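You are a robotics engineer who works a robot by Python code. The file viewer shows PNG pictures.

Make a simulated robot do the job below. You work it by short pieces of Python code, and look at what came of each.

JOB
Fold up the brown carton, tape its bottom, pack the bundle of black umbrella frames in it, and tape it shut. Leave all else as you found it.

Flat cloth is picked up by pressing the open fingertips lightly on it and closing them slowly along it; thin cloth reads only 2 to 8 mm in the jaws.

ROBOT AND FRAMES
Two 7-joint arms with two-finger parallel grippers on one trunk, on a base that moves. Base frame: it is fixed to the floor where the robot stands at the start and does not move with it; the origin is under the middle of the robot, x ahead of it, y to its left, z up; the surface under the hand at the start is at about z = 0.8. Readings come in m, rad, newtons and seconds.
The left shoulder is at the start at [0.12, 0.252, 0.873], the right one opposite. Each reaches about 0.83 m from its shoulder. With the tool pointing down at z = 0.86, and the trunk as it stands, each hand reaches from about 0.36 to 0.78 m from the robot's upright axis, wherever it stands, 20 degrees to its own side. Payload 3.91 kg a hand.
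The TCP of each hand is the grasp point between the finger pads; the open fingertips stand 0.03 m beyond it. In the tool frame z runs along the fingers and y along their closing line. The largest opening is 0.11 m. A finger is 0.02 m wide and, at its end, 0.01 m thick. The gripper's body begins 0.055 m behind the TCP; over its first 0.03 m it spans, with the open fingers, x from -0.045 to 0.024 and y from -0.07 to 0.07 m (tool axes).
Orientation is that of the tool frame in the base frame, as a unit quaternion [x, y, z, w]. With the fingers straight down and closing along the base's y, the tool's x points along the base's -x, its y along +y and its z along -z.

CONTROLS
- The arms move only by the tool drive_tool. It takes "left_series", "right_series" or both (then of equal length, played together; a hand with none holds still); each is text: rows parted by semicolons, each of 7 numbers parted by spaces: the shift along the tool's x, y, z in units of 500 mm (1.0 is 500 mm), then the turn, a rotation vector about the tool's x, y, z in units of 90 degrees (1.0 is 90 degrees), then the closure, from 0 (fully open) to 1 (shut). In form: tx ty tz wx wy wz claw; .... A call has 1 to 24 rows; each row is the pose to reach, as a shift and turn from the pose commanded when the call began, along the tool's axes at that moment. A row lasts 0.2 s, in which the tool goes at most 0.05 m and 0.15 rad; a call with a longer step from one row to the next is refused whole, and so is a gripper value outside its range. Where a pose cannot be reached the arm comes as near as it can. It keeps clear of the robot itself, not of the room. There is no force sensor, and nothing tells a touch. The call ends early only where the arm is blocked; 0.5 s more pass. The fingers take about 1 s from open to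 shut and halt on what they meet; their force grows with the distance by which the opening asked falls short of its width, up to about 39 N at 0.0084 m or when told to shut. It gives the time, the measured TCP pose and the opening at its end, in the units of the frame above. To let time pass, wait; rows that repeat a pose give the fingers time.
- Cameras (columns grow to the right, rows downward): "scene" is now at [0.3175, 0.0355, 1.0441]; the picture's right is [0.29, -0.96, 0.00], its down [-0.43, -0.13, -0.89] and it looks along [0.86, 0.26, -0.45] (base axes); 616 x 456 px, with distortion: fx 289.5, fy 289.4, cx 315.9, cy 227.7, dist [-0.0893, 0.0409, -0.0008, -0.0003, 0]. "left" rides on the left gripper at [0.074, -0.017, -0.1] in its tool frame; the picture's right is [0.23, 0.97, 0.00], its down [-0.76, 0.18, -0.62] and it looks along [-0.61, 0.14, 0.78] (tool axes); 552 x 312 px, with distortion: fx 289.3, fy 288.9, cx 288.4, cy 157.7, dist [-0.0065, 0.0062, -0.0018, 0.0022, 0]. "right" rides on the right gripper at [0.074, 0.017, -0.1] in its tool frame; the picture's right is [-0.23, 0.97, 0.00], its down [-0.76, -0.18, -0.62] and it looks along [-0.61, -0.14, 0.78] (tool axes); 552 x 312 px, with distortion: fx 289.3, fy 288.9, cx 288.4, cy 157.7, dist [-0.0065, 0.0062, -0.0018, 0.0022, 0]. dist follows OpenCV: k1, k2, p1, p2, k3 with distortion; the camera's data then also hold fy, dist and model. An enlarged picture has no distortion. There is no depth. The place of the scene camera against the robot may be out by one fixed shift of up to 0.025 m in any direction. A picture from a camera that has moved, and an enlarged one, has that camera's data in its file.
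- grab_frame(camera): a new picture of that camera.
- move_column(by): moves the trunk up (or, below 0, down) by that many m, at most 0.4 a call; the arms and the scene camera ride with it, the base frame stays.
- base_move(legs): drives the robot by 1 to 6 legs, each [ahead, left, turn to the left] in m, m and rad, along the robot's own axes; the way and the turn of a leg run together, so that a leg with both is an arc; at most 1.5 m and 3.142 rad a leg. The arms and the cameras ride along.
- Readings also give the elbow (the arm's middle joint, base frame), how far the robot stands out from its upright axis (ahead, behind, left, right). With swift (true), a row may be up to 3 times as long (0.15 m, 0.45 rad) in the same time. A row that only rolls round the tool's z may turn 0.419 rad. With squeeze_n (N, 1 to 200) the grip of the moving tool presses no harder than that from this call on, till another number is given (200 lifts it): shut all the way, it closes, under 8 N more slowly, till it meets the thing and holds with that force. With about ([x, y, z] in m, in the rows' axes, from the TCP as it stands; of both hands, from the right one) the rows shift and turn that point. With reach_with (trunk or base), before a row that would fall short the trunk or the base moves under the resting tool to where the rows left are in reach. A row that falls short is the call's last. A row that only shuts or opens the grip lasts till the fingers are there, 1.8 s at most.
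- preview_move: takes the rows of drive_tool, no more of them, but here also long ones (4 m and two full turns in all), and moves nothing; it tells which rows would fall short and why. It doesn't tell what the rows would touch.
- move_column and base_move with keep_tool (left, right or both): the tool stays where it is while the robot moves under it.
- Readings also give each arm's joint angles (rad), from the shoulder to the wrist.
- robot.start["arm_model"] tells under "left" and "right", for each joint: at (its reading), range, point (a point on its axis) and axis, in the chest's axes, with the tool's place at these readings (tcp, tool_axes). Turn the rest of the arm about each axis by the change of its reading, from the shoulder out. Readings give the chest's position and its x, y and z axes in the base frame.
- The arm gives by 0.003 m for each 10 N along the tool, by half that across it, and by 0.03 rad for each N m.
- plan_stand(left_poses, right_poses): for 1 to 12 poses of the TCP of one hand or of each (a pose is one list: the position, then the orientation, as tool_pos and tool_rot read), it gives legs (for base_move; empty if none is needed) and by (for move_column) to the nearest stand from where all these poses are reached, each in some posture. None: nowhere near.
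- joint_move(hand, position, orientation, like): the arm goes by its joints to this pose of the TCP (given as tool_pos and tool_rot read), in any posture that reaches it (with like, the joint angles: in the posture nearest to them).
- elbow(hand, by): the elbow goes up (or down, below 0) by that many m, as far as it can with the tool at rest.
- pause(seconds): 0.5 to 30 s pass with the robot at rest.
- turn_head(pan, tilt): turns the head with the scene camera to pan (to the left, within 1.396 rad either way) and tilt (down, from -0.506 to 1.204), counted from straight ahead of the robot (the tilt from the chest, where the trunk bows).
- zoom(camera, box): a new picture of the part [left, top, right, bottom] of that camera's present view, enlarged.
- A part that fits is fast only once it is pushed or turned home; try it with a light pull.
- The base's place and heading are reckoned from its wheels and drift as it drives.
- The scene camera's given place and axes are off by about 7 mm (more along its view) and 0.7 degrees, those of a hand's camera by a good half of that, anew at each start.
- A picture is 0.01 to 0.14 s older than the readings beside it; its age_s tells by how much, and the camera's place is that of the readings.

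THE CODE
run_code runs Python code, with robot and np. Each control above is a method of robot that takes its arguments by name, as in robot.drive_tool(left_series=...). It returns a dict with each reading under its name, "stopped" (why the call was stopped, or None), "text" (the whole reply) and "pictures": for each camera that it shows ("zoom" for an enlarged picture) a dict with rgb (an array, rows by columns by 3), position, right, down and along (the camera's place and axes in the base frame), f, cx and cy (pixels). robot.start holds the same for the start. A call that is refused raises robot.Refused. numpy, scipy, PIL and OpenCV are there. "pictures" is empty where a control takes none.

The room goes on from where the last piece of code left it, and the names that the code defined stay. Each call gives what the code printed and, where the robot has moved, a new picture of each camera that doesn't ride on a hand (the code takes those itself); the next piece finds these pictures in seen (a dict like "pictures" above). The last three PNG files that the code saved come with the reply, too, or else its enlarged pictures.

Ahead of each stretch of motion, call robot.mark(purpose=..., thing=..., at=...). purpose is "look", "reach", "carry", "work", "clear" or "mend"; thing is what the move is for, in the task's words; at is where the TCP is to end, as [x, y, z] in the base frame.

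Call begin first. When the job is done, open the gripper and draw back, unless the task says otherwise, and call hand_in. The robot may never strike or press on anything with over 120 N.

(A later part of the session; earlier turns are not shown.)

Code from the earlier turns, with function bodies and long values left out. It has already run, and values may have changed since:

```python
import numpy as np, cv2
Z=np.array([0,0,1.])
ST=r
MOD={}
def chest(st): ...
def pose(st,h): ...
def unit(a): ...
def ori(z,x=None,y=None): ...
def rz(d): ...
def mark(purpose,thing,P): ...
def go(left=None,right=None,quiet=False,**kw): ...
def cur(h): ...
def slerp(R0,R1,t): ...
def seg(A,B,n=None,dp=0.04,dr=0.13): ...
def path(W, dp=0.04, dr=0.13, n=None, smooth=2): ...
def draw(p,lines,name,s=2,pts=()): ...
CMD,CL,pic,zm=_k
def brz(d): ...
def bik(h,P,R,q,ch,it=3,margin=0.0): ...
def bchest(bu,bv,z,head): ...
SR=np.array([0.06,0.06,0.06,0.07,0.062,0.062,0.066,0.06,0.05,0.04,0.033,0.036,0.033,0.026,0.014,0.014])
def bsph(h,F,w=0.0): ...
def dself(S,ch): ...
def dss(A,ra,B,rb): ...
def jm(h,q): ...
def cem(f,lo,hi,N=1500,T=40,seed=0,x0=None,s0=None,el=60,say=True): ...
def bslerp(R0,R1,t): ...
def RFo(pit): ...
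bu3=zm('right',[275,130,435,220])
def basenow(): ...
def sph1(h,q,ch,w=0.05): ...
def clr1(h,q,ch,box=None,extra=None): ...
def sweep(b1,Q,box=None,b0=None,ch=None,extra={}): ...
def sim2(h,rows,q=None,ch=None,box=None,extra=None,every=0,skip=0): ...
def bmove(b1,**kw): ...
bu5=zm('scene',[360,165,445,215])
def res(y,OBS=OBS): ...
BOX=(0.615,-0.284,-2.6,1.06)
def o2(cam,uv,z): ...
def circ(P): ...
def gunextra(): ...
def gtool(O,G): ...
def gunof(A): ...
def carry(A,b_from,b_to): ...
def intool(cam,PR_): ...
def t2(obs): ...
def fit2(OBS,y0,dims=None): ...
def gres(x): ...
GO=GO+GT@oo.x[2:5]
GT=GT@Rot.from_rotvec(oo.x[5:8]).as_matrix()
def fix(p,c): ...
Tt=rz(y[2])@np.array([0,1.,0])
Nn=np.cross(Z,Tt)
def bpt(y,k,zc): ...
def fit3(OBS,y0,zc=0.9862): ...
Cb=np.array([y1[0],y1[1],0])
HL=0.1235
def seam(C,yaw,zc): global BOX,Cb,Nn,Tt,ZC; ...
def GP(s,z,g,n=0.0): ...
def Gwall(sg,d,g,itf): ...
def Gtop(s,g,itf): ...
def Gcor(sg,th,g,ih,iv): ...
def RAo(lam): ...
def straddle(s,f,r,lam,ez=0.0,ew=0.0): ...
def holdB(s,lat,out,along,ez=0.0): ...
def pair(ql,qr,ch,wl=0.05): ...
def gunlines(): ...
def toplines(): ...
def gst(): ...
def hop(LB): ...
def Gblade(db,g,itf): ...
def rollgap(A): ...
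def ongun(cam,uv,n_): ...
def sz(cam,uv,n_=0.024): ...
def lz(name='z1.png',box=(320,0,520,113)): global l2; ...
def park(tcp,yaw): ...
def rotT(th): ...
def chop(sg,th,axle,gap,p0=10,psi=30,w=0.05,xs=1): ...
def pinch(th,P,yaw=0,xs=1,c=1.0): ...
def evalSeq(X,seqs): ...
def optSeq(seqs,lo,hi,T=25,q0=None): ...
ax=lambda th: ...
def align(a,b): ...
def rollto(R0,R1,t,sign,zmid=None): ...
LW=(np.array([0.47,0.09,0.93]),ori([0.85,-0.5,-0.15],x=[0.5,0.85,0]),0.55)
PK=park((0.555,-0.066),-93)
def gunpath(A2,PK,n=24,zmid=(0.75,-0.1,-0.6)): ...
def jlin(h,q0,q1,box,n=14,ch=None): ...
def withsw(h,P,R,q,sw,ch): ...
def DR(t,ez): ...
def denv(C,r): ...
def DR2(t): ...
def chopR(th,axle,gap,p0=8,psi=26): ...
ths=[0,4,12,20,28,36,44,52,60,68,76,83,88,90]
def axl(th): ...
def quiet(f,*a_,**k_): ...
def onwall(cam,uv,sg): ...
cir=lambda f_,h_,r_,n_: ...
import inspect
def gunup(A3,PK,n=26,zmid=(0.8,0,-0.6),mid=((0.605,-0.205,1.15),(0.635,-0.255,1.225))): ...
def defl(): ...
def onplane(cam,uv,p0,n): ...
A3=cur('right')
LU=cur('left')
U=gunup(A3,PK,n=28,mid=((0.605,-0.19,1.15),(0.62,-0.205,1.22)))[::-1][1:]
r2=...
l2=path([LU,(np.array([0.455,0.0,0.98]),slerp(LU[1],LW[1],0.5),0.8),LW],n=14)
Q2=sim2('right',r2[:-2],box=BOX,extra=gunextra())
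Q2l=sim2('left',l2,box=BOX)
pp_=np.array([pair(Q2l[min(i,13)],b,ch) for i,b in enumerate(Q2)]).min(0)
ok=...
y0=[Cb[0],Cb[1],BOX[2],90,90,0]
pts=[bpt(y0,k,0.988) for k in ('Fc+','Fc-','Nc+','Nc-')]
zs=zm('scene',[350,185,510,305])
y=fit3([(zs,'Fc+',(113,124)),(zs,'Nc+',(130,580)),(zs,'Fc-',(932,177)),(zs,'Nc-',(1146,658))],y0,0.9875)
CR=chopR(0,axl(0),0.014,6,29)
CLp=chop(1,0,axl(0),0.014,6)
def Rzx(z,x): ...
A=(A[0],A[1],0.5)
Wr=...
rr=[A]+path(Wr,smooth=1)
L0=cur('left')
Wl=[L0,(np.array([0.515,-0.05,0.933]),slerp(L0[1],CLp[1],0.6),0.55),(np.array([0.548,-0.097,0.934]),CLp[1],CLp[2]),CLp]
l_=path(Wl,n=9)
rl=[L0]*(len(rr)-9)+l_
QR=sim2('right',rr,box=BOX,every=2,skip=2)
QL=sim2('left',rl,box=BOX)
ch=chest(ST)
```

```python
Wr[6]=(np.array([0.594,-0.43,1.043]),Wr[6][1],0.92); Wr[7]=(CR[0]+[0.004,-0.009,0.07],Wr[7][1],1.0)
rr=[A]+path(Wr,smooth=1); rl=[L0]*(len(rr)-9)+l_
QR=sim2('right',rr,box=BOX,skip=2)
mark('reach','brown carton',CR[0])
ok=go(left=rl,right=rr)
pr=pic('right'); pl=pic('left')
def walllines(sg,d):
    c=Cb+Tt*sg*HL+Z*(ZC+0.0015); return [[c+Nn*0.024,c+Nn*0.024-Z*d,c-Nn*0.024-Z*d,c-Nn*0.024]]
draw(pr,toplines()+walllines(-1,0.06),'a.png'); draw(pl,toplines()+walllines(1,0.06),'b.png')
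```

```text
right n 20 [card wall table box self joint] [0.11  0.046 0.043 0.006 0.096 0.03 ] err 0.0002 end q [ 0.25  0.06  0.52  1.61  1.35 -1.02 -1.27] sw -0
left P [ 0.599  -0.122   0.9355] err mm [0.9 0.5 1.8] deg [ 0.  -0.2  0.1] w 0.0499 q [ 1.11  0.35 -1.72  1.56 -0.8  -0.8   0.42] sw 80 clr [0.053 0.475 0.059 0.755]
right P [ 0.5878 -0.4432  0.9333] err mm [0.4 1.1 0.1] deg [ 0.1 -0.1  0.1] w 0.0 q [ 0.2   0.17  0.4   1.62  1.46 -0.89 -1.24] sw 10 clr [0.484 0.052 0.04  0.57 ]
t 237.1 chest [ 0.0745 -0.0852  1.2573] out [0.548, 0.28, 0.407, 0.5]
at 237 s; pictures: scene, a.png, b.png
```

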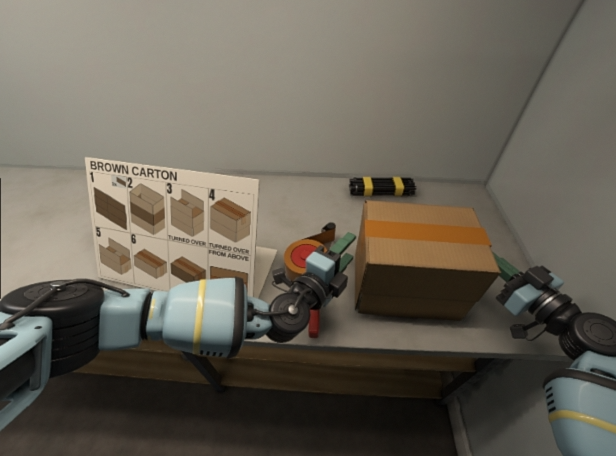

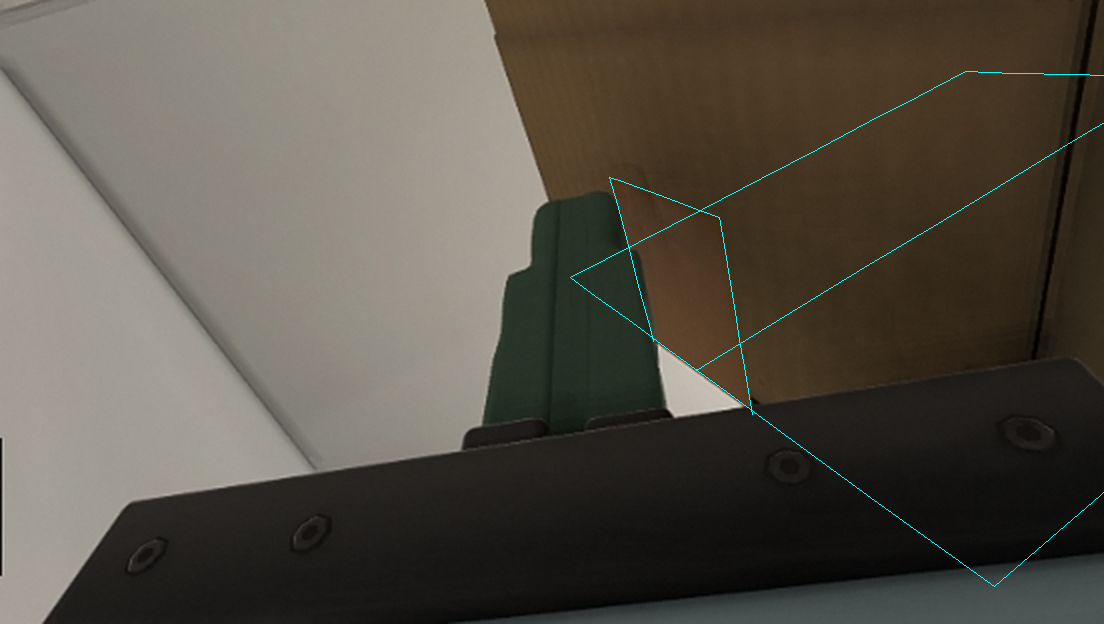

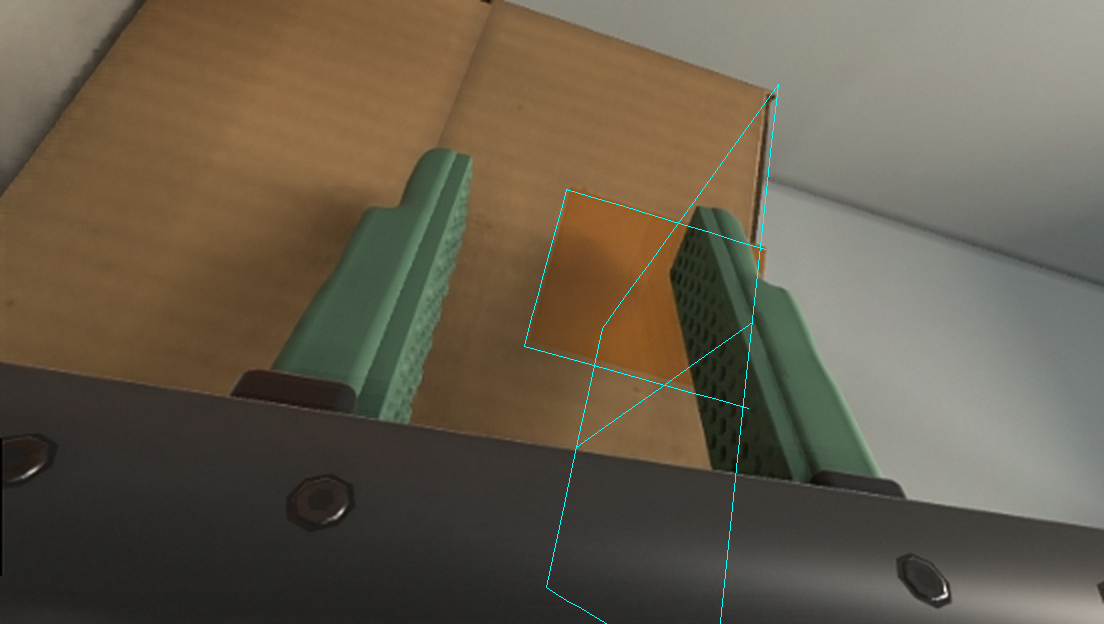

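```python
zr=zm('right',[270,60,410,215]); 
im=np.clip(zr['rgb'].astype(float)*2.2,0,255).astype(np.uint8); z2=dict(zr); z2['rgb']=im; draw(z2,[],'a.png'); draw(z2,walllines(-1,0.06),'b.png')
```

```text
at 237 s; pictures: a.png, b.png
```

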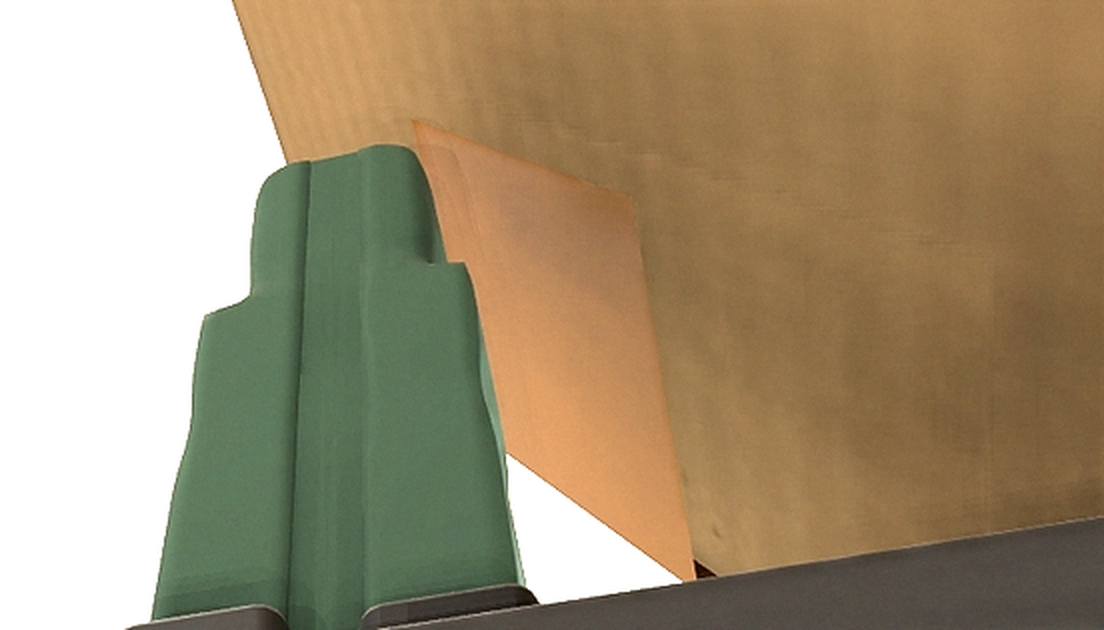

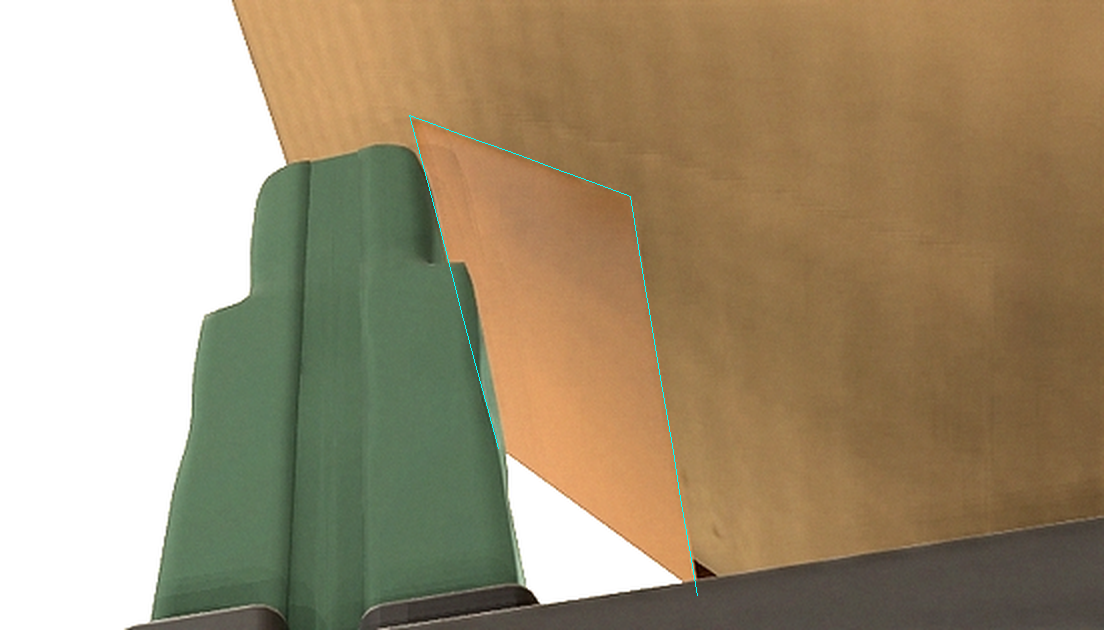

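```python
gap=-0.0035
TL=[chop(1,t,axl(t),gap,6) for t in ths]; TR=[chopR(t,axl(t),gap,6,29) for t in ths]
for t,a,b in zip(ths,TL,TR): print(t,np.round(axl(t),3),np.round(a[0],3),np.round(a[1][:,2],2),'|',np.round(b[0],3),np.round(b[1][:,2],2),np.round(b[1][:,0],2))
QL=sim2('left',TL,every=3); QR=sim2('right',TR,every=3)
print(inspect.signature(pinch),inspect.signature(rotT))
# lowest corner of the carton through the turn
for t in ths:
    a=np.radians(t); c=np.array([[0.0875,0.9877-0.931],[-0.0875,0.9877-0.931],[0.0875,0.801-0.931],[-0.0875,0.801-0.931]])
    zz=-c[:,0]*np.sin(a)+c[:,1]*np.cos(a); uu=c[:,0]*np.cos(a)+c[:,1]*np.sin(a); print(t,'%.4f'%(zz.min()+axl(t)[2]-0.801),'u %.3f %.3f'%(uu.min()+axl(t)[0],uu.max()+axl(t)[0]),end=' | ')
```

```text
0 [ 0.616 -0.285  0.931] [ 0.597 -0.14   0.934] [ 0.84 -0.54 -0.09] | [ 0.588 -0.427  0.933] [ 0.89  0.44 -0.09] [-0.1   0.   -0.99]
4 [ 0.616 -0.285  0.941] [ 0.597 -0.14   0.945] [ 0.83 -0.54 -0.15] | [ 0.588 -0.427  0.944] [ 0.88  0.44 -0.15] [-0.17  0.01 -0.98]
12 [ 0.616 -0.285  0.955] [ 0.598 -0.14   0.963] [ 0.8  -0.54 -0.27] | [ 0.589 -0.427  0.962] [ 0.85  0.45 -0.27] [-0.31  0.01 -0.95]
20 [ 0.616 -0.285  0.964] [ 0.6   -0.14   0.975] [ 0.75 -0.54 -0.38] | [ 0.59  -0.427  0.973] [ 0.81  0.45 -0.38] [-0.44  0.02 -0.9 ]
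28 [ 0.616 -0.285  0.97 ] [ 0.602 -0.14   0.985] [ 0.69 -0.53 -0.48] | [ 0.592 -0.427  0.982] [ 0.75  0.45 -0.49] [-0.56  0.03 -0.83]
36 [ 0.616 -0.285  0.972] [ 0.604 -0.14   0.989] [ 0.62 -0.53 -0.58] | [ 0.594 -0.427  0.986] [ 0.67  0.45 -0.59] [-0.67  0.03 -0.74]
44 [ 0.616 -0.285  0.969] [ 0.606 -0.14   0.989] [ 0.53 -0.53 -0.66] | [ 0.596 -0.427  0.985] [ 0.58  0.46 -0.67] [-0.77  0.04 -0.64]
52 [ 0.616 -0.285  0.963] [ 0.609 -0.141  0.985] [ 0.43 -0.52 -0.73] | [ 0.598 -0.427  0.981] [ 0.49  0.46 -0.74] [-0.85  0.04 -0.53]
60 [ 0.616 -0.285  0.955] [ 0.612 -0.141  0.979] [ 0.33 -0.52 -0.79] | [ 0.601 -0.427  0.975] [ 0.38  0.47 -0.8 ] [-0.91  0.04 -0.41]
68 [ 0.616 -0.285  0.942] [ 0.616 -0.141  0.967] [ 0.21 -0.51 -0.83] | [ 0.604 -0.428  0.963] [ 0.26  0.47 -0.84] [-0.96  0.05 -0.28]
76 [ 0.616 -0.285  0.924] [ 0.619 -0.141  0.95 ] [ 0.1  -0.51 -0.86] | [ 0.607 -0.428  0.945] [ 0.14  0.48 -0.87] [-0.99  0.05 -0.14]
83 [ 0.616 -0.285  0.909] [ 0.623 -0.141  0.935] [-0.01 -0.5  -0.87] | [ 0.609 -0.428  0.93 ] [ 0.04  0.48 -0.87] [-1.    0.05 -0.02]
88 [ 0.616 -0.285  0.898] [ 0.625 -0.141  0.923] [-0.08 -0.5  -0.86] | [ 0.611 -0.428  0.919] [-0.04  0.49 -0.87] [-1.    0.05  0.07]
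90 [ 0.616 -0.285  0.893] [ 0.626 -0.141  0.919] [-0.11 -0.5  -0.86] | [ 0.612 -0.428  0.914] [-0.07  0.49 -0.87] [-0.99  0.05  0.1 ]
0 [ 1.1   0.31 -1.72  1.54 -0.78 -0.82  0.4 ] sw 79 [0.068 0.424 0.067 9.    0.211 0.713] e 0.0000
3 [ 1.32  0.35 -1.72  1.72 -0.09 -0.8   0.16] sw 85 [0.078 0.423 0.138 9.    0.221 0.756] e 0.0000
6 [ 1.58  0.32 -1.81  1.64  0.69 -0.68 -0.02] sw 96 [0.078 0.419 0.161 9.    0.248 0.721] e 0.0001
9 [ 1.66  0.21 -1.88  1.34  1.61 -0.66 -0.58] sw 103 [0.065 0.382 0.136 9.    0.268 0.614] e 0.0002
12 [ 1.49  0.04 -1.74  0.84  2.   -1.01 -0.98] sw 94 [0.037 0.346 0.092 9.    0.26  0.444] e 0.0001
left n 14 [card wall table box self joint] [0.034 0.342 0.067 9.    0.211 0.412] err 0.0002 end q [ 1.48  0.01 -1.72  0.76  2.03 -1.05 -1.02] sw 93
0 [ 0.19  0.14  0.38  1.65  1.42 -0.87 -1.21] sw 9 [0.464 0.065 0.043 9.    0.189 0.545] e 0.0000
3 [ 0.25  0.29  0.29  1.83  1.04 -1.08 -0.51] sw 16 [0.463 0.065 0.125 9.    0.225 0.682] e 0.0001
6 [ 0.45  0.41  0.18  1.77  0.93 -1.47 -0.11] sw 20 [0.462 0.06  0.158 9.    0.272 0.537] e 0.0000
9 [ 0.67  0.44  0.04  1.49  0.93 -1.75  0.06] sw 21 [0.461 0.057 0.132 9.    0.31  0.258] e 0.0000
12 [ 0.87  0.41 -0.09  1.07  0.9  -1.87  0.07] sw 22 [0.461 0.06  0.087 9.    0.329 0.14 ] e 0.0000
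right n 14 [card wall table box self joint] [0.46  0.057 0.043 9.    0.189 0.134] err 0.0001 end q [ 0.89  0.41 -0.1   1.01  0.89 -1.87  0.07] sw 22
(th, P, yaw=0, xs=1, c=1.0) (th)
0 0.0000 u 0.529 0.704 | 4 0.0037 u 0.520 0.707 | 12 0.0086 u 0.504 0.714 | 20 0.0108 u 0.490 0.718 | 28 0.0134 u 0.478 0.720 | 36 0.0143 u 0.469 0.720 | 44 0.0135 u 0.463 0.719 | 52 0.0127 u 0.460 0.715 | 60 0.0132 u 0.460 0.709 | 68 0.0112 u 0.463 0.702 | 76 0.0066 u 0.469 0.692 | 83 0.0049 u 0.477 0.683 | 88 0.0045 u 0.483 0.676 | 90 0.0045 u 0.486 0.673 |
at 237 s; pictures: none, as the robot has not moved
```

```python
mark('reach','brown carton',TL[0][0])
ok=go(left=seg(cur('left'),TL[0],2),right=seg(cur('right'),TR[0],2))
pic('right','a.png'); pic('left','b.png')
```

```text
left P [ 0.5997 -0.1372  0.9331] err mm [ 2.5  2.8 -0.6] deg [ 0.1 -0.2  0.6] w 0.0499 q [ 1.1   0.31 -1.71  1.53 -0.79 -0.82  0.4 ] sw 79 clr [0.067 0.476 0.058 0.713]
right P [ 0.5869 -0.4298  0.9337] err mm [-1.3 -3.   0.5] deg [-0.1 -0.1 -0.3] w 0.0 q [ 0.19  0.15  0.38  1.65  1.42 -0.87 -1.22] sw 9 clr [0.47  0.067 0.041 0.548]
t 237.9 chest [ 0.0748 -0.0855  1.2573] out [0.548, 0.28, 0.393, 0.485]
at 238 s; pictures: scene, a.png, b.png
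```

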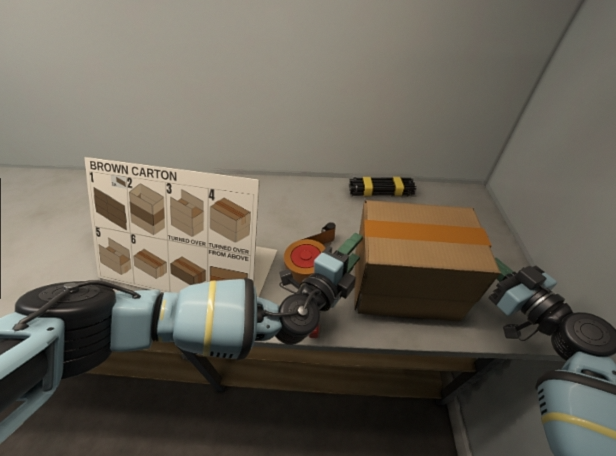

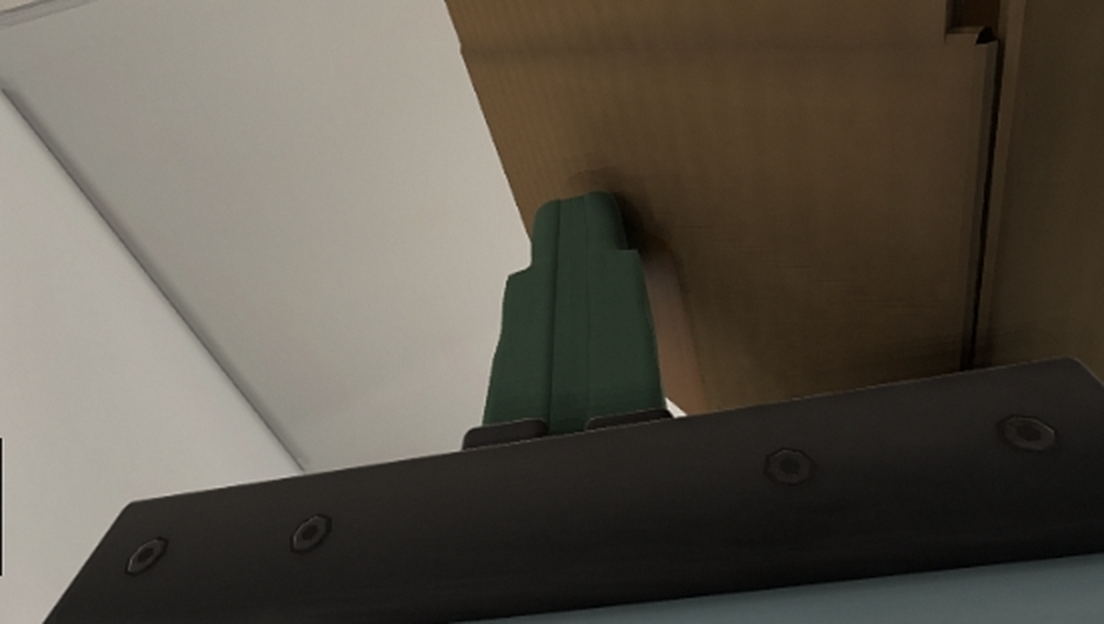

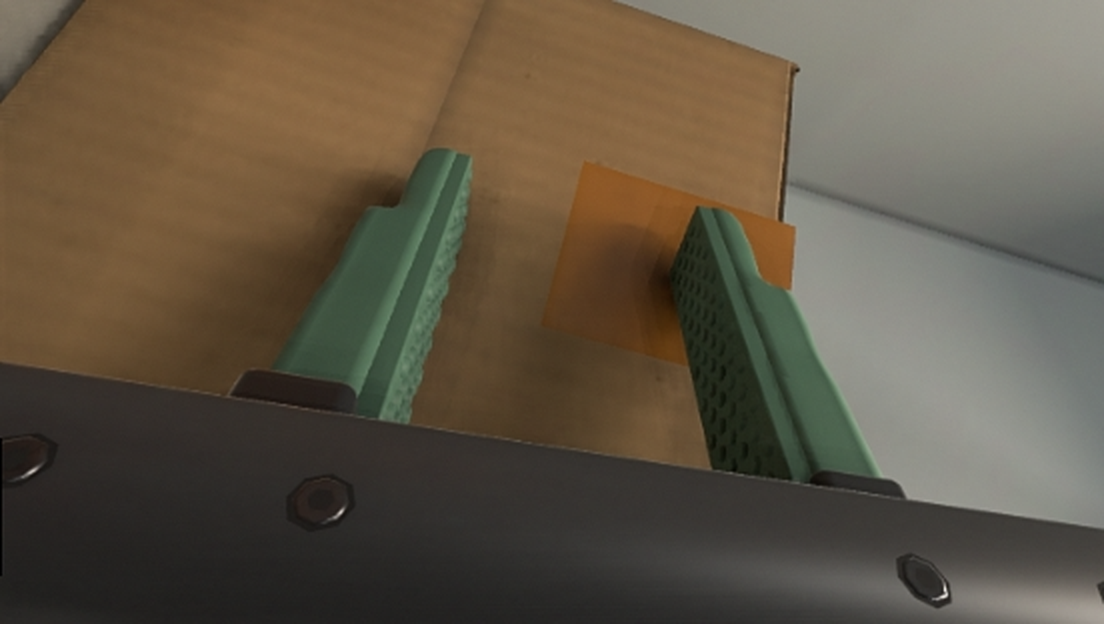

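```python
gap=-0.0055
def ax2(t): return axl(t)-Z*np.interp(t,[76,90],[0,0.0035])
TL=[chop(1,t,ax2(t),gap,6) for t in ths]; TR=[chopR(t,ax2(t),gap,6,29) for t in ths]
mark('work','brown carton',TL[-1][0])
ok=go(left=TL,right=TR)
pic('right','a.png'); pic('left','b.png')
zs=zm('scene',[330,190,530,340],'c.png',2)
```

```text
left P [ 0.6275 -0.1398  0.9154] err mm [1.8 3.5 0.1] deg [ 0.8  0.1 -0.4] w 0.0499 q [ 1.45 -0.01 -1.66  0.72  1.96 -1.09 -1.02] sw 90 clr [0.025 0.332 0.149 0.394]
right P [ 0.6093 -0.4309  0.9113] err mm [-2.5 -4.9  0.5] deg [-0.7  0.2 -0.3] w 0.0 q [ 0.89  0.4  -0.09  1.01  0.87 -1.87  0.06] sw 21 clr [0.456 0.052 0.126 0.133]
t 241.2 chest [ 0.0727 -0.0857  1.2581] out [0.62, 0.28, 0.307, 0.496]
at 241 s; pictures: scene, a.png, b.png, c.png
```

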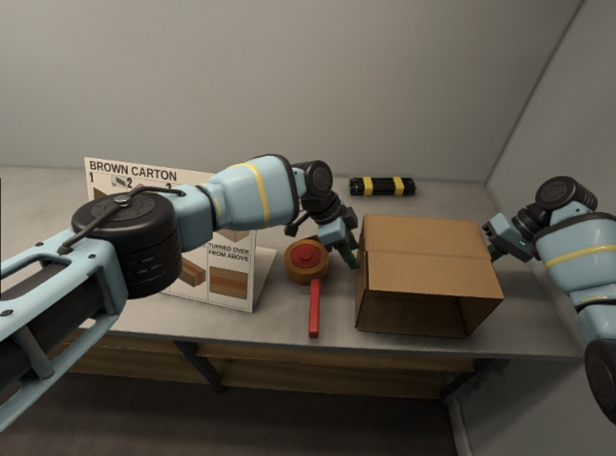

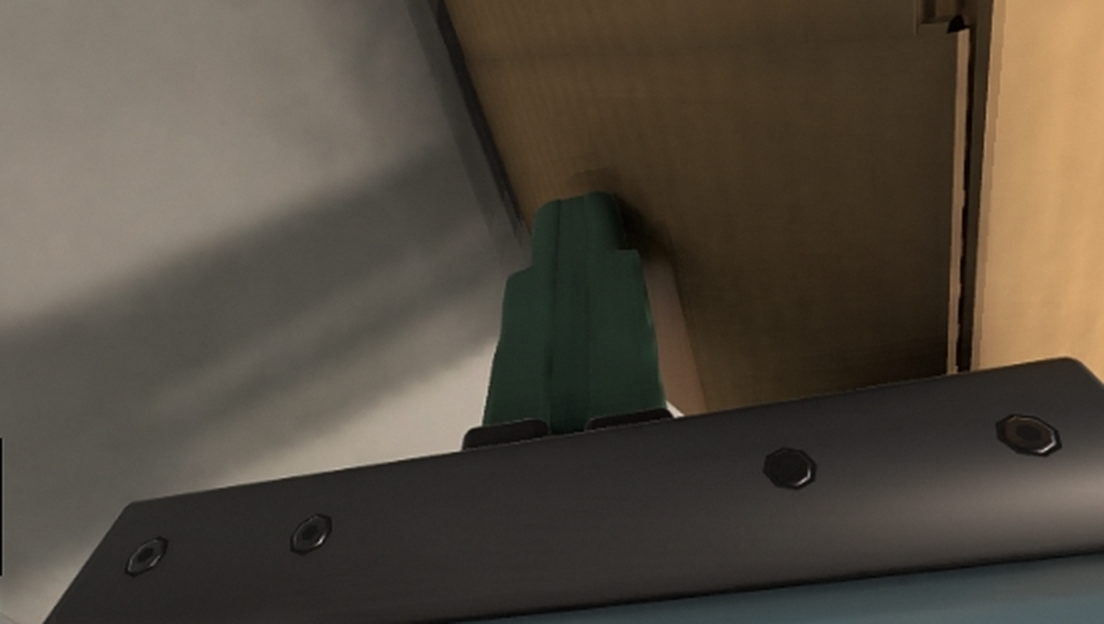

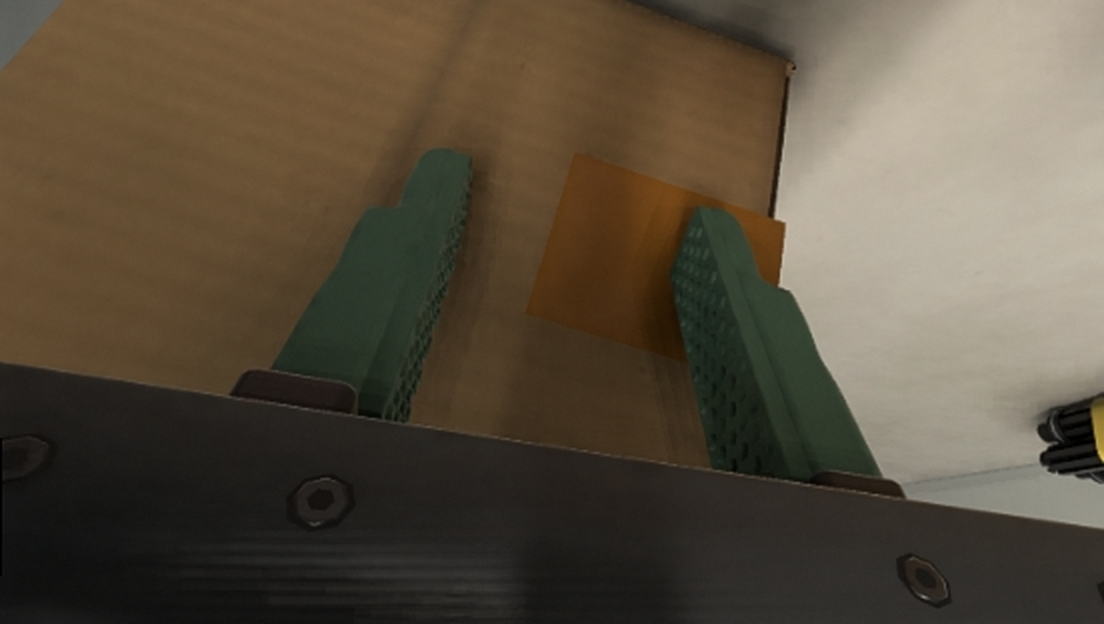

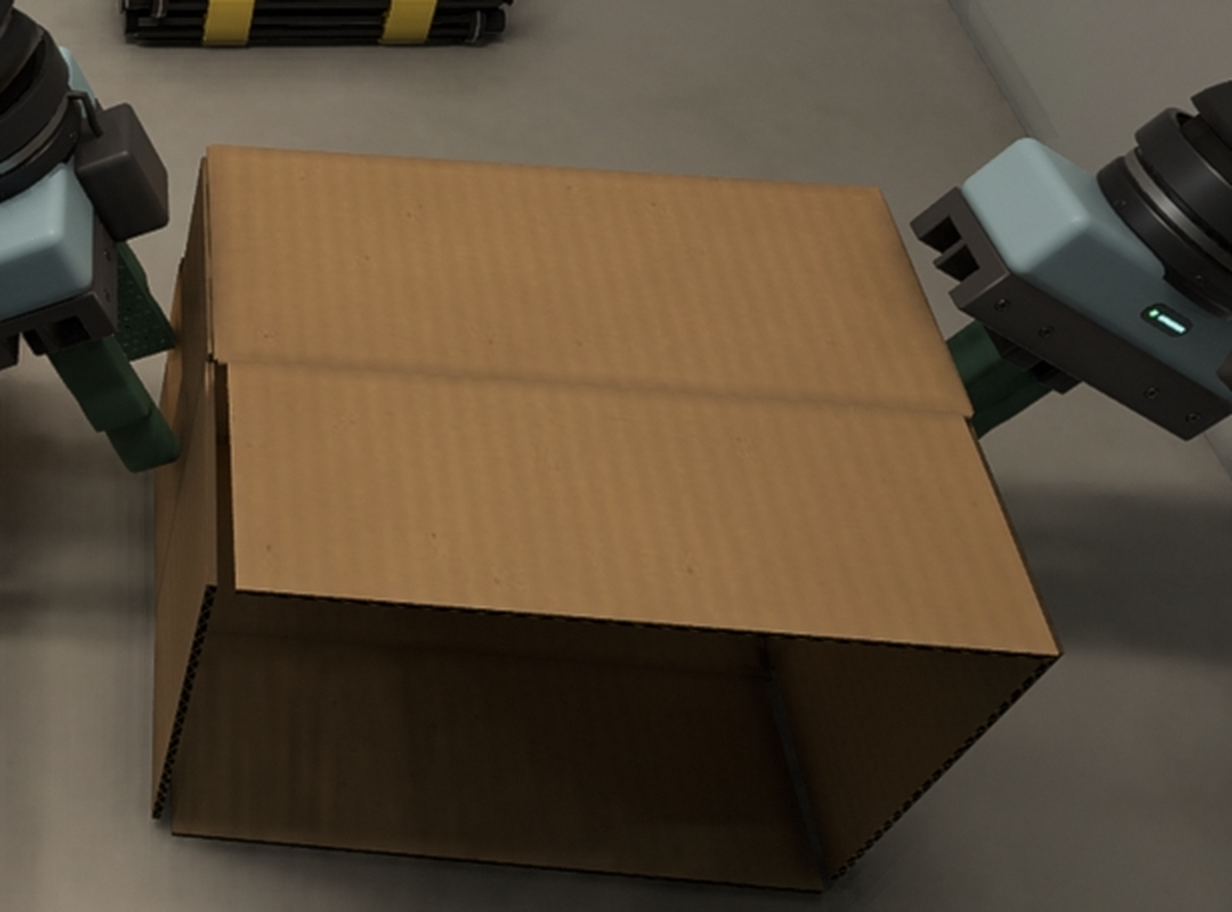

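```python
src='''
GX,GRad=gunextra()
def bgun(C,T,s,z,g):
    a=np.radians(g); f=T*np.cos(a)-Z*np.sin(a); h=T*np.sin(a)+Z*np.cos(a); G=np.stack([f,h,np.cross(h,f)],2); R=G@GT.T
    return C+T*s+Z*z-R@GO,R
def bori(z,x):
    z=z/np.linalg.norm(z,axis=1)[:,None]; x=x-z*(x*z).sum(1)[:,None]; x/=np.linalg.norm(x,axis=1)[:,None]; return np.stack([x,np.cross(z,x),z],2)
STK=[(-0.175,0.05,8),(-0.1355,-0.073,7),(-0.1355,0.0,8),(-0.11,0.0135,12),(-0.04,0.0135,20),(0.04,0.0135,30),(0.11,0.0135,39),(0.1355,0.0,48),(0.1355,-0.06,48.5),(0.143,-0.058,31),(0.165,0.04,31)]
def evalT(X,zc=0.9025):
    X=X.copy(); N=len(X); ch=bchest(X[:,0],X[:,1],X[:,2],X[:,3]); C=np.stack([X[:,4],X[:,5],0*X[:,4]],1); T=brz(X[:,6])@np.array([0,1.,0]); Nv=np.cross(Z,T)
    q=X[:,7:14]; M=[]; SS=[]; rr_=np.r_[SR,GRad]
    for i,(s,z,g) in enumerate(STK):
        P,R=bgun(C,T,s,zc+z,g); q,e,F=bik('right',P,R,q,ch,it=8 if i==0 else 3)
        if i==0: X[:,7:14]=q
        S=bsph('right',F,0.022); S=np.concatenate([S,P[:,None]+(R@GX.T).transpose(0,2,1)],1); SS.append(S); a=denv(S,rr_)
        M.append(np.stack([a[0],a[1],denv(S[:,:16],SR)[2],dself(S[:,:16],ch),0.25*jm('right',q),0.2*(q[:,3]-0.35),0.1-10*e],1))
    lam=np.radians(X[:,14])[:,None]; zA=-np.cos(lam)*Z-np.sin(lam)*T; yA=-Nv; RA=np.stack([np.cross(yA,zA),yA,zA],2); PA=C+T*0.045+Z*(zc+0.005)-0.03*zA
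    zB=-Z-np.tan(np.radians(X[:,16:17]))*Nv-np.tan(np.radians(X[:,17:18]))*T; RB=bori(zB,np.tile(-Z,(N,1))); PB=C+T*X[:,15:16]+Nv*0.064+Z*(zc+0.01)-0.03*RB[:,:,2]
    q=X[:,18:25]; L=[]
    seq=[(PA+0.06*Z,RA,0.11,(0,)),(PA,RA,0.06,(0,1,2,3,4)),((PA*2+PB)/3+0.015*Z,bslerp(RA,RB,0.33),0.04,(4,)),((PA+2*PB)/3+0.015*Z,bslerp(RA,RB,0.67),0.02,(4,)),(PB,RB,0.0,range(4,11))]
    for i,(P,R,w,idx) in enumerate(seq):
        q,e,F=bik('left',P,R,q,ch,it=8 if i==0 else 4)
        if i==0: X[:,18:25]=q
        S=bsph('left',F,w); a=denv(S,SR); dd=np.min([dss(S[:,2:],SR[2:],SS[k][:,2:],rr_[2:]) for k in idx],0)
        L.append(np.stack([a[0],a[1],a[2]+0.02,dself(S,ch),0.25*jm('left',q),0.2*(q[:,3]-0.35),0.1-10*e,dd+0.02],1))
    return np.stack(M,1),np.stack(L,1),X
def fT(X):
    M,L,X=evalT(X); a=np.c_[M.min(1),L.min(1)]; return a.min(1)+0.05*np.minimum(a,0.1).mean(1),X
'''
open('lib13.py','w').write(src); exec(src)
print(GX,GRad)
print(RAo(28), holdB(0.097,0.06,77,65,-0.004)[1])
rgR=MOD['right']['rng']; rgL=MOD['left']['rng']; print(rgR)
loT=np.r_[-0.1,-0.25,1.0,-45, 0.57,-0.36,-12, rgR[:,0], 20,0.06,60,35, rgL[:,0]]
hiT=np.r_[0.18,0.25,1.258,10, 0.70,-0.25,20, rgR[:,1], 40,0.10,80,70, rgL[:,1]]
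x0=np.r_[0.06,0.03,1.17,-21,0.61,-0.32,4, 1.6,0.93,-1.3,1.7,0.9,-0.9,-2.6, 28,0.097,77,65, 1.5,0.0,-1.16,1.0,1.33,-1.3,-0.36]
xT=cem(fT,loT,hiT,N=500,T=40,x0=x0,s0=0.08)
M,L,_=evalT(xT[None]); print(np.round(xT,3)); print(np.round(M.min(1),3),np.round(L.min(1),3))
```

```text
[[-0.1794 -0.0337  0.1039]
 [-0.149  -0.0129  0.0876]
 [-0.0858  0.0278  0.0537]
 [-0.0216  0.0015  0.0189]
 [ 0.0224  0.0026 -0.0049]
 [ 0.0664  0.0038 -0.0286]] [0.026 0.03  0.056 0.02  0.02  0.02 ]
[[ 0.0416  0.9989 -0.0221]
 [ 0.882  -0.0471 -0.469 ]
 [-0.4695 -0.     -0.8829]] [[-0.1771  0.4854  0.8561]
 [ 0.0984  0.8743 -0.4754]
 [-0.9793  0.     -0.2026]]
[[-1.1519  2.9671]
 [-0.4014  2.5656]
 [-2.5656  2.5656]
 [ 0.0349  2.5133]
 [-2.8623  2.8623]
 [-2.0071  2.0071]
 [-3.002   3.002 ]]
gens 61 best 0.0705
[  0.047   0.075   1.233 -19.833   0.57   -0.286   2.497   2.131   0.929
  -1.989   1.509   1.25   -0.41   -2.73   32.089   0.099  79.549  69.92
   1.367  -0.105  -0.923   0.945   0.998  -1.275  -0.381]
[[0.066 0.069 0.156 0.14  0.067 0.232 0.1  ]] [[0.103 0.4   0.102 0.08  0.067 0.1   0.1   0.067]]
at 241 s; pictures: none, as the robot has not moved
```

```python
SOL={}
for cu,cv in ((0.595,-0.295),(0.61,-0.30)):
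    lo=loT.copy(); hi=hiT.copy(); lo[4]=hi[4]=cu; lo[5]=hi[5]=cv; lo[14]=hi[14]=28; lo[15]=hi[15]=0.097; lo[16]=hi[16]=77; lo[17]=hi[17]=65
    x=cem(fT,lo,hi,N=400,T=20,x0=np.clip(xT,lo,hi),s0=0.05); SOL[cu]=x
    M,L,_=evalT(x[None]); print(np.round(x,3)); print(np.round(M.min(1),3),np.round(L.min(1),3))
zs=zm('scene',[330,190,530,340])
for uv in ((237,588),(1060,655),(228,363),(970,417),(209,147),(880,190)): print(np.round(o2(zs,uv,0.9765),4))
for uv in ((173,834),(822,891)): print(np.round(o2(zs,uv,0.803),4))
print(pinch(0,np.array([0.52,-0.28,0.975]))); print(pinch(90,np.array([0.52,-0.28,0.975]))); print(pinch(0,np.array([0.52,-0.28,0.975]),-30,-1))
```

```text
gens 38 best 0.0643
[  0.063   0.05    1.244 -20.791   0.595  -0.295   4.978   2.211   0.761
  -2.261   1.41    1.437  -0.218  -2.759  28.      0.097  77.     65.
   1.299  -0.126  -0.81    0.918   0.858  -1.366  -0.386]
[[0.06  0.061 0.156 0.148 0.06  0.212 0.086]] [[0.109 0.386 0.092 0.067 0.061 0.094 0.1   0.06 ]]
gens 46 best 0.0586
[  0.08    0.036   1.257 -21.042   0.61   -0.3     5.867   2.115   0.733
  -2.237   1.375   1.441  -0.197  -2.778  28.      0.097  77.     65.
   1.235  -0.102  -0.826   0.923   0.862  -1.339  -0.379]
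[[0.055 0.055 0.156 0.152 0.056 0.205 0.086]] [[0.105 0.373 0.083 0.057 0.06  0.092 0.1   0.055]]
[ 0.4866 -0.1613  0.9765]
[ 0.4758 -0.3954  0.9765]
[ 0.5731 -0.1653  0.9765]
[ 0.5622 -0.4027  0.9765]
[ 0.6782 -0.1663  0.9765]
[ 0.6671 -0.41    0.9765]
[ 0.49  -0.161  0.803]
[ 0.48   -0.3949  0.803 ]
(array([ 0.52 , -0.28 ,  0.975]), array([[ 0.0471,  0.    ,  0.9989],
       [ 0.9989,  0.    , -0.0471],
       [ 0.    ,  1.    ,  0.    ]]), 1.0)
(array([ 0.52 , -0.28 ,  0.975]), array([[ 0.0471,  0.9989,  0.    ],
       [ 0.9989, -0.0471,  0.    ],
       [-0.    ,  0.    , -1.    ]]), 1.0)
(array([ 0.52 , -0.28 ,  0.975]), array([[-0.5403,  0.    ,  0.8415],
       [-0.8415,  0.    , -0.5403],
       [ 0.    , -1.    ,  0.    ]]), 1.0)
at 241 s; pictures: 585_zoom.png
```

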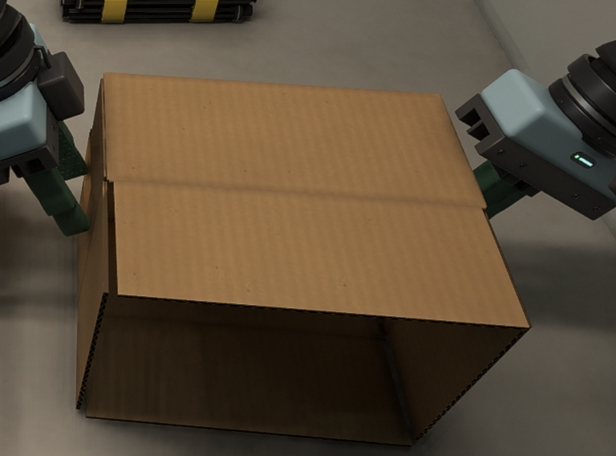

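```python
E1=np.array([0.4866,-0.1613,0.975]); E2=np.array([0.4758,-0.3954,0.975]); Em=(E1+E2)/2; ch=chest(ST)
CT=np.array([0.595,-0.295]); YT=5.0
def plan_turn(yaw,sp=0.035,depth=0.014):
    Pp=Em+Tt*sp-Nn*depth; Rp=pinch(0,Pp,yaw,1)[1]
    L0=cur('left'); rel=chop(1,88,ax2(90)+0.004*Z,0.016,6)
    pre=(Pp-0.062*Rp[:,2]+0.004*Nn,Rp,0.6)
    W=[L0,rel,(np.array([0.56,-0.112,0.955]),slerp(rel[1],Rp,0.45),0.55),(np.array([0.455,-0.125,0.975]),slerp(rel[1],Rp,0.95),0.58),(np.array([0.435,-0.17,0.975]),Rp,0.6),pre]
    r1=path(W,smooth=1)
    # carton corners in the pinch frame (x: inward, z: up)
    cs=np.array([[-depth,0.002],[-depth,-0.1735],[0.188-depth,0.002],[0.188-depth,-0.1735]])
    Tn=rz(YT)@[0,1.,0]; Pend=np.r_[CT,0]+Tn*sp-np.cross(Z,Tn)*0.086+Z*(0.801+0.188-depth)
    rows=[]
    for th in (0,4,11,19,27,35,43,51,59,67,75,82,87,90):
        t=th/90; a=np.radians(th); zz=(-cs[:,0]*np.sin(a)+cs[:,1]*np.cos(a)).min(); lift=np.interp(th,[0,4,19,67,82,90],[0,0.006,0.014,0.014,0.007,0.0])
        P=Pp*(1-t)+Pend*t; P[2]=0.801-zz+lift if th else Pp[2]
        rows.append((P,rz((YT-BOX[2])*t)@pinch(th,Pp,yaw,1)[1],1.0))
    return r1,(Pp,Rp,0.6),rows
BOXs=(0.581,-0.283,-2.7,0.977)
for yaw in (-30,-40):
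    r1,PN,r2=plan_turn(yaw)
    Q=sim2('left',r1+seg(r1[-1],PN),every=3); Q2=sim2('left',r2,q=Q[-1],every=4)
print([np.round(r[0],3) for r in r2])
R0=cur('right'); Rw=ori(unit(np.array([0.25,0.12,-0.96])),x=np.array([-0.9,-0.4,0]))
rr=path([R0,chopR(88,ax2(90)+0.004*Z,0.016,6,27),(np.array([0.585,-0.475,1.04]),Rw,0.7)])
QR=sim2('right',rr,every=1); print(np.array([pair(q,QR[-1],ch)[0] for q in Q2]))
```

```text
0 [ 1.48  0.14 -1.71  1.    1.88 -0.94 -0.91] sw 92 [0.034 0.356 0.091 9.    0.271 0.542] e 0.0001
3 [ 1.64  0.31 -1.95  1.54  1.27 -0.55 -0.3 ] sw 105 [0.055 0.42  0.111 9.    0.27  0.614] e 0.0000
6 [ 1.5   0.42 -1.87  1.87  0.36 -0.78  0.21] sw 95 [0.092 0.479 0.129 9.    0.216 0.646] e 0.0001
9 [ 1.31  0.43 -1.87  2.03 -0.25 -1.07  0.29] sw 86 [0.132 0.487 0.13  9.    0.152 0.48 ] e 0.0000
12 [ 1.17  0.35 -1.97  2.03 -0.76 -1.31  0.25] sw 80 [0.175 0.469 0.123 9.    0.087 0.483] e 0.0000
15 [ 1.14  0.09 -1.91  1.75 -0.73 -1.28  0.24] sw 76 [0.196 0.378 0.11  9.    0.101 0.489] e 0.0000
left n 17 [card wall table box self joint] [0.034 0.356 0.091 9.    0.071 0.444] err 0.0001 end q [ 1.16  0.04 -1.89  1.63 -0.7  -1.21  0.27] sw 78
0 [ 1.16  0.04 -1.89  1.63 -0.7  -1.21  0.27] sw 78 [0.19  0.362 0.102 9.    0.124 0.444] e 0.0000
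4 [ 1.36  0.07 -1.61  1.72  0.08 -1.12  0.05] sw 77 [0.193 0.362 0.212 9.    0.165 0.47 ] e 0.0000
8 [ 1.48 -0.02 -1.43  1.31  0.91 -1.01 -0.28] sw 75 [0.169 0.361 0.225 9.    0.219 0.386] e 0.0001
12 [ 1.54 -0.37 -1.57  0.29  1.84 -1.03 -0.96] sw 85 [0.143 0.323 0.157 9.    0.191 0.03 ] e 0.0132
left n 14 [card wall table box self joint] [0.137 0.323 0.102 9.    0.124 0.03 ] err 0.0249 end q [ 1.52 -0.37 -1.57  0.27  1.88 -1.04 -0.97] sw 84
0 [ 1.48  0.14 -1.7   0.99  1.89 -0.95 -0.93] sw 92 [0.033 0.355 0.091 9.    0.272 0.541] e 0.0001
3 [ 1.61  0.33 -1.91  1.52  1.35 -0.54 -0.44] sw 102 [0.049 0.417 0.111 9.    0.276 0.653] e 0.0000
6 [ 1.46  0.46 -1.82  1.84  0.42 -0.66  0.06] sw 93 [0.078 0.477 0.129 9.    0.228 0.671] e 0.0001
9 [ 1.21  0.52 -1.73  2.02 -0.23 -0.83  0.14] sw 81 [0.113 0.485 0.129 9.    0.173 0.496] e 0.0000
12 [ 1.    0.49 -1.75  2.04 -0.82 -0.92  0.15] sw 71 [0.152 0.467 0.12  9.    0.115 0.474] e 0.0000
15 [ 0.99  0.22 -1.72  1.78 -0.85 -0.92  0.15] sw 66 [0.19  0.38  0.106 9.    0.119 0.623] e 0.0000
left n 17 [card wall table box self joint] [0.033 0.355 0.091 9.    0.096 0.464] err 0.0002 end q [ 1.02  0.15 -1.69  1.66 -0.84 -0.87  0.18] sw 67
0 [ 1.02  0.15 -1.69  1.66 -0.84 -0.87  0.18] sw 67 [0.181 0.359 0.101 9.    0.137 0.556] e 0.0000
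4 [ 1.3   0.15 -1.55  1.73  0.07 -0.89 -0.03] sw 74 [0.182 0.359 0.209 9.    0.178 0.549] e 0.0000
8 [ 1.51  0.06 -1.51  1.35  1.02 -0.76 -0.3 ] sw 80 [0.15  0.358 0.226 9.    0.233 0.463] e 0.0001
12 [ 1.49 -0.37 -1.45  0.22  1.93 -0.98 -1.14] sw 77 [0.123 0.316 0.158 9.    0.194 0.03 ] e 0.0031
left n 14 [card wall table box self joint] [0.115 0.316 0.101 9.    0.137 0.03 ] err 0.0149 end q [ 1.48 -0.37 -1.53  0.2   2.04 -0.98 -1.15] sw 81
[array([ 0.497, -0.244,  0.975]), array([ 0.505, -0.244,  0.992]), array([ 0.519, -0.245,  1.014]), array([ 0.535, -0.246,  1.036]), array([ 0.551, -0.247,  1.049]), array([ 0.567, -0.247,  1.057]), array([ 0.583, -0.248,  1.061]), array([ 0.599, -0.249,  1.059]), array([ 0.615, -0.25 ,  1.054]), array([ 0.631, -0.25 ,  1.043]), array([ 0.647, -0.251,  1.024]), array([ 0.662, -0.252,  1.004]), array([ 0.672, -0.252,  0.986]), array([ 0.678, -0.253,  0.975])]
0 [ 0.87  0.44 -0.1   1.12  0.86 -1.88  0.02] sw 24 [0.472 0.053 0.096 9.    0.332 0.125] e 0.0000
1 [ 0.84  0.48 -0.11  1.25  0.85 -1.9  -0.  ] sw 26 [0.472 0.053 0.118 9.    0.332 0.103] e 0.0000
2 [ 0.83  0.52 -0.12  1.37  0.84 -1.92 -0.04] sw 28 [0.472 0.053 0.14  9.    0.331 0.087] e 0.0000
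3 [ 0.81  0.55 -0.13  1.48  0.84 -1.93 -0.08] sw 30 [0.473 0.042 0.162 9.    0.332 0.077] e 0.0000
4 [ 0.81  0.59 -0.14  1.58  0.83 -1.93 -0.12] sw 32 [0.476 0.031 0.184 9.    0.333 0.073] e 0.0000
5 [ 0.8   0.63 -0.14  1.67  0.82 -1.93 -0.17] sw 34 [0.481 0.02  0.207 9.    0.334 0.075] e 0.0000
right n 6 [card wall table box self joint] [0.472 0.02  0.096 9.    0.331 0.073] err 0.0000 end q [ 0.8   0.63 -0.14  1.67  0.82 -1.93 -0.17] sw 34
[0.197 0.186 0.173 0.162 0.157 0.155 0.156 0.159 0.165 0.172 0.174 0.18
 0.187 0.193]
at 241 s; pictures: none, as the robot has not moved
```

```python
for cu in (0.595,0.58):
  CT=np.array([cu,-0.29])
  for sp,yaw in ((0.07,-40),(0.08,-45),(0.08,-52)):
    r1,PN,r2=plan_turn(yaw,sp)
    Q=quiet(sim2,'left',r1+seg(r1[-1],PN)); print(cu,sp,yaw,end=' '); Q2=sim2('left',r2,q=Q[-1])
```

```text
0.595 0.07 -40 left n 14 [card wall table box self joint] [0.08  0.307 0.101 9.    0.143 0.17 ] err 0.0002 end q [ 1.45 -0.23 -1.39  0.38  1.86 -1.02 -1.09] sw 73
0.595 0.08 -45 left n 14 [card wall table box self joint] [0.055 0.308 0.1   9.    0.153 0.29 ] err 0.0002 end q [ 1.45 -0.11 -1.5   0.55  2.03 -0.92 -1.1 ] sw 80
0.595 0.08 -52 left n 14 [card wall table box self joint] [0.038 0.309 0.1   9.    0.16  0.333] err 0.0002 end q [ 1.43 -0.07 -1.53  0.59  2.21 -0.85 -1.22] sw 82
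0.58 0.07 -40 left n 14 [card wall table box self joint] [0.077 0.322 0.101 9.    0.143 0.284] err 0.0001 end q [ 1.43 -0.12 -1.41  0.64  1.79 -0.97 -0.93] sw 75
0.58 0.08 -45 left n 14 [card wall table box self joint] [0.056 0.323 0.1   9.    0.153 0.369] err 0.0002 end q [ 1.44 -0.03 -1.52  0.74  1.98 -0.87 -0.99] sw 81
0.58 0.08 -52 left n 14 [card wall table box self joint] [0.041 0.324 0.1   9.    0.16  0.408] err 0.0002 end q [ 1.44  0.01 -1.58  0.77  2.2  -0.77 -1.13] sw 85
at 241 s; pictures: none, as the robot has not moved
```

```python
zb=zm('scene',[340,160,425,215]); 
def boxl(c,h,yaw=0):
    R=rz(yaw); V=lambda a,b,d: np.array(c)+R@(np.array([a,b,d])*h)
    return [[V(-1,-1,d),V(-1,1,d),V(1,1,d),V(1,-1,d),V(-1,-1,d)] for d in (-1,1)]+[[V(a,b,-1),V(a,b,1)] for a in (-1,1) for b in (-1,1)]
BUN=boxl((0.98,-0.19,0.826),np.array([0.035,0.1,0.025]))
draw(zb,BUN,'a.png')
for nm in ('bu1','bu2','bu3','bu4','bu5'): print(nm,np.round(globals()[nm]['position'],3),np.round(globals()[nm]['along'],2),globals()[nm]['f'])
draw(bu3,BUN,'b.png'); draw(bu5,BUN,'c.png')
```

```text
bu1 [ 0.582 -0.207  1.125] [ 0.7  -0.25 -0.67] 998.7
bu2 [ 0.236 -0.025  1.407] [ 0.7   0.03 -0.72] 2160.9
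bu3 [ 0.566 -0.268  1.139] [ 0.7  -0.19 -0.69] 999.2
bu4 [ 0.577 -0.369  1.29 ] [ 0.74  0.38 -0.56] 727.3
bu5 [ 0.236 -0.025  1.408] [ 0.7   0.03 -0.72] 2035.5
at 241 s; pictures: a.png, b.png, c.png
```

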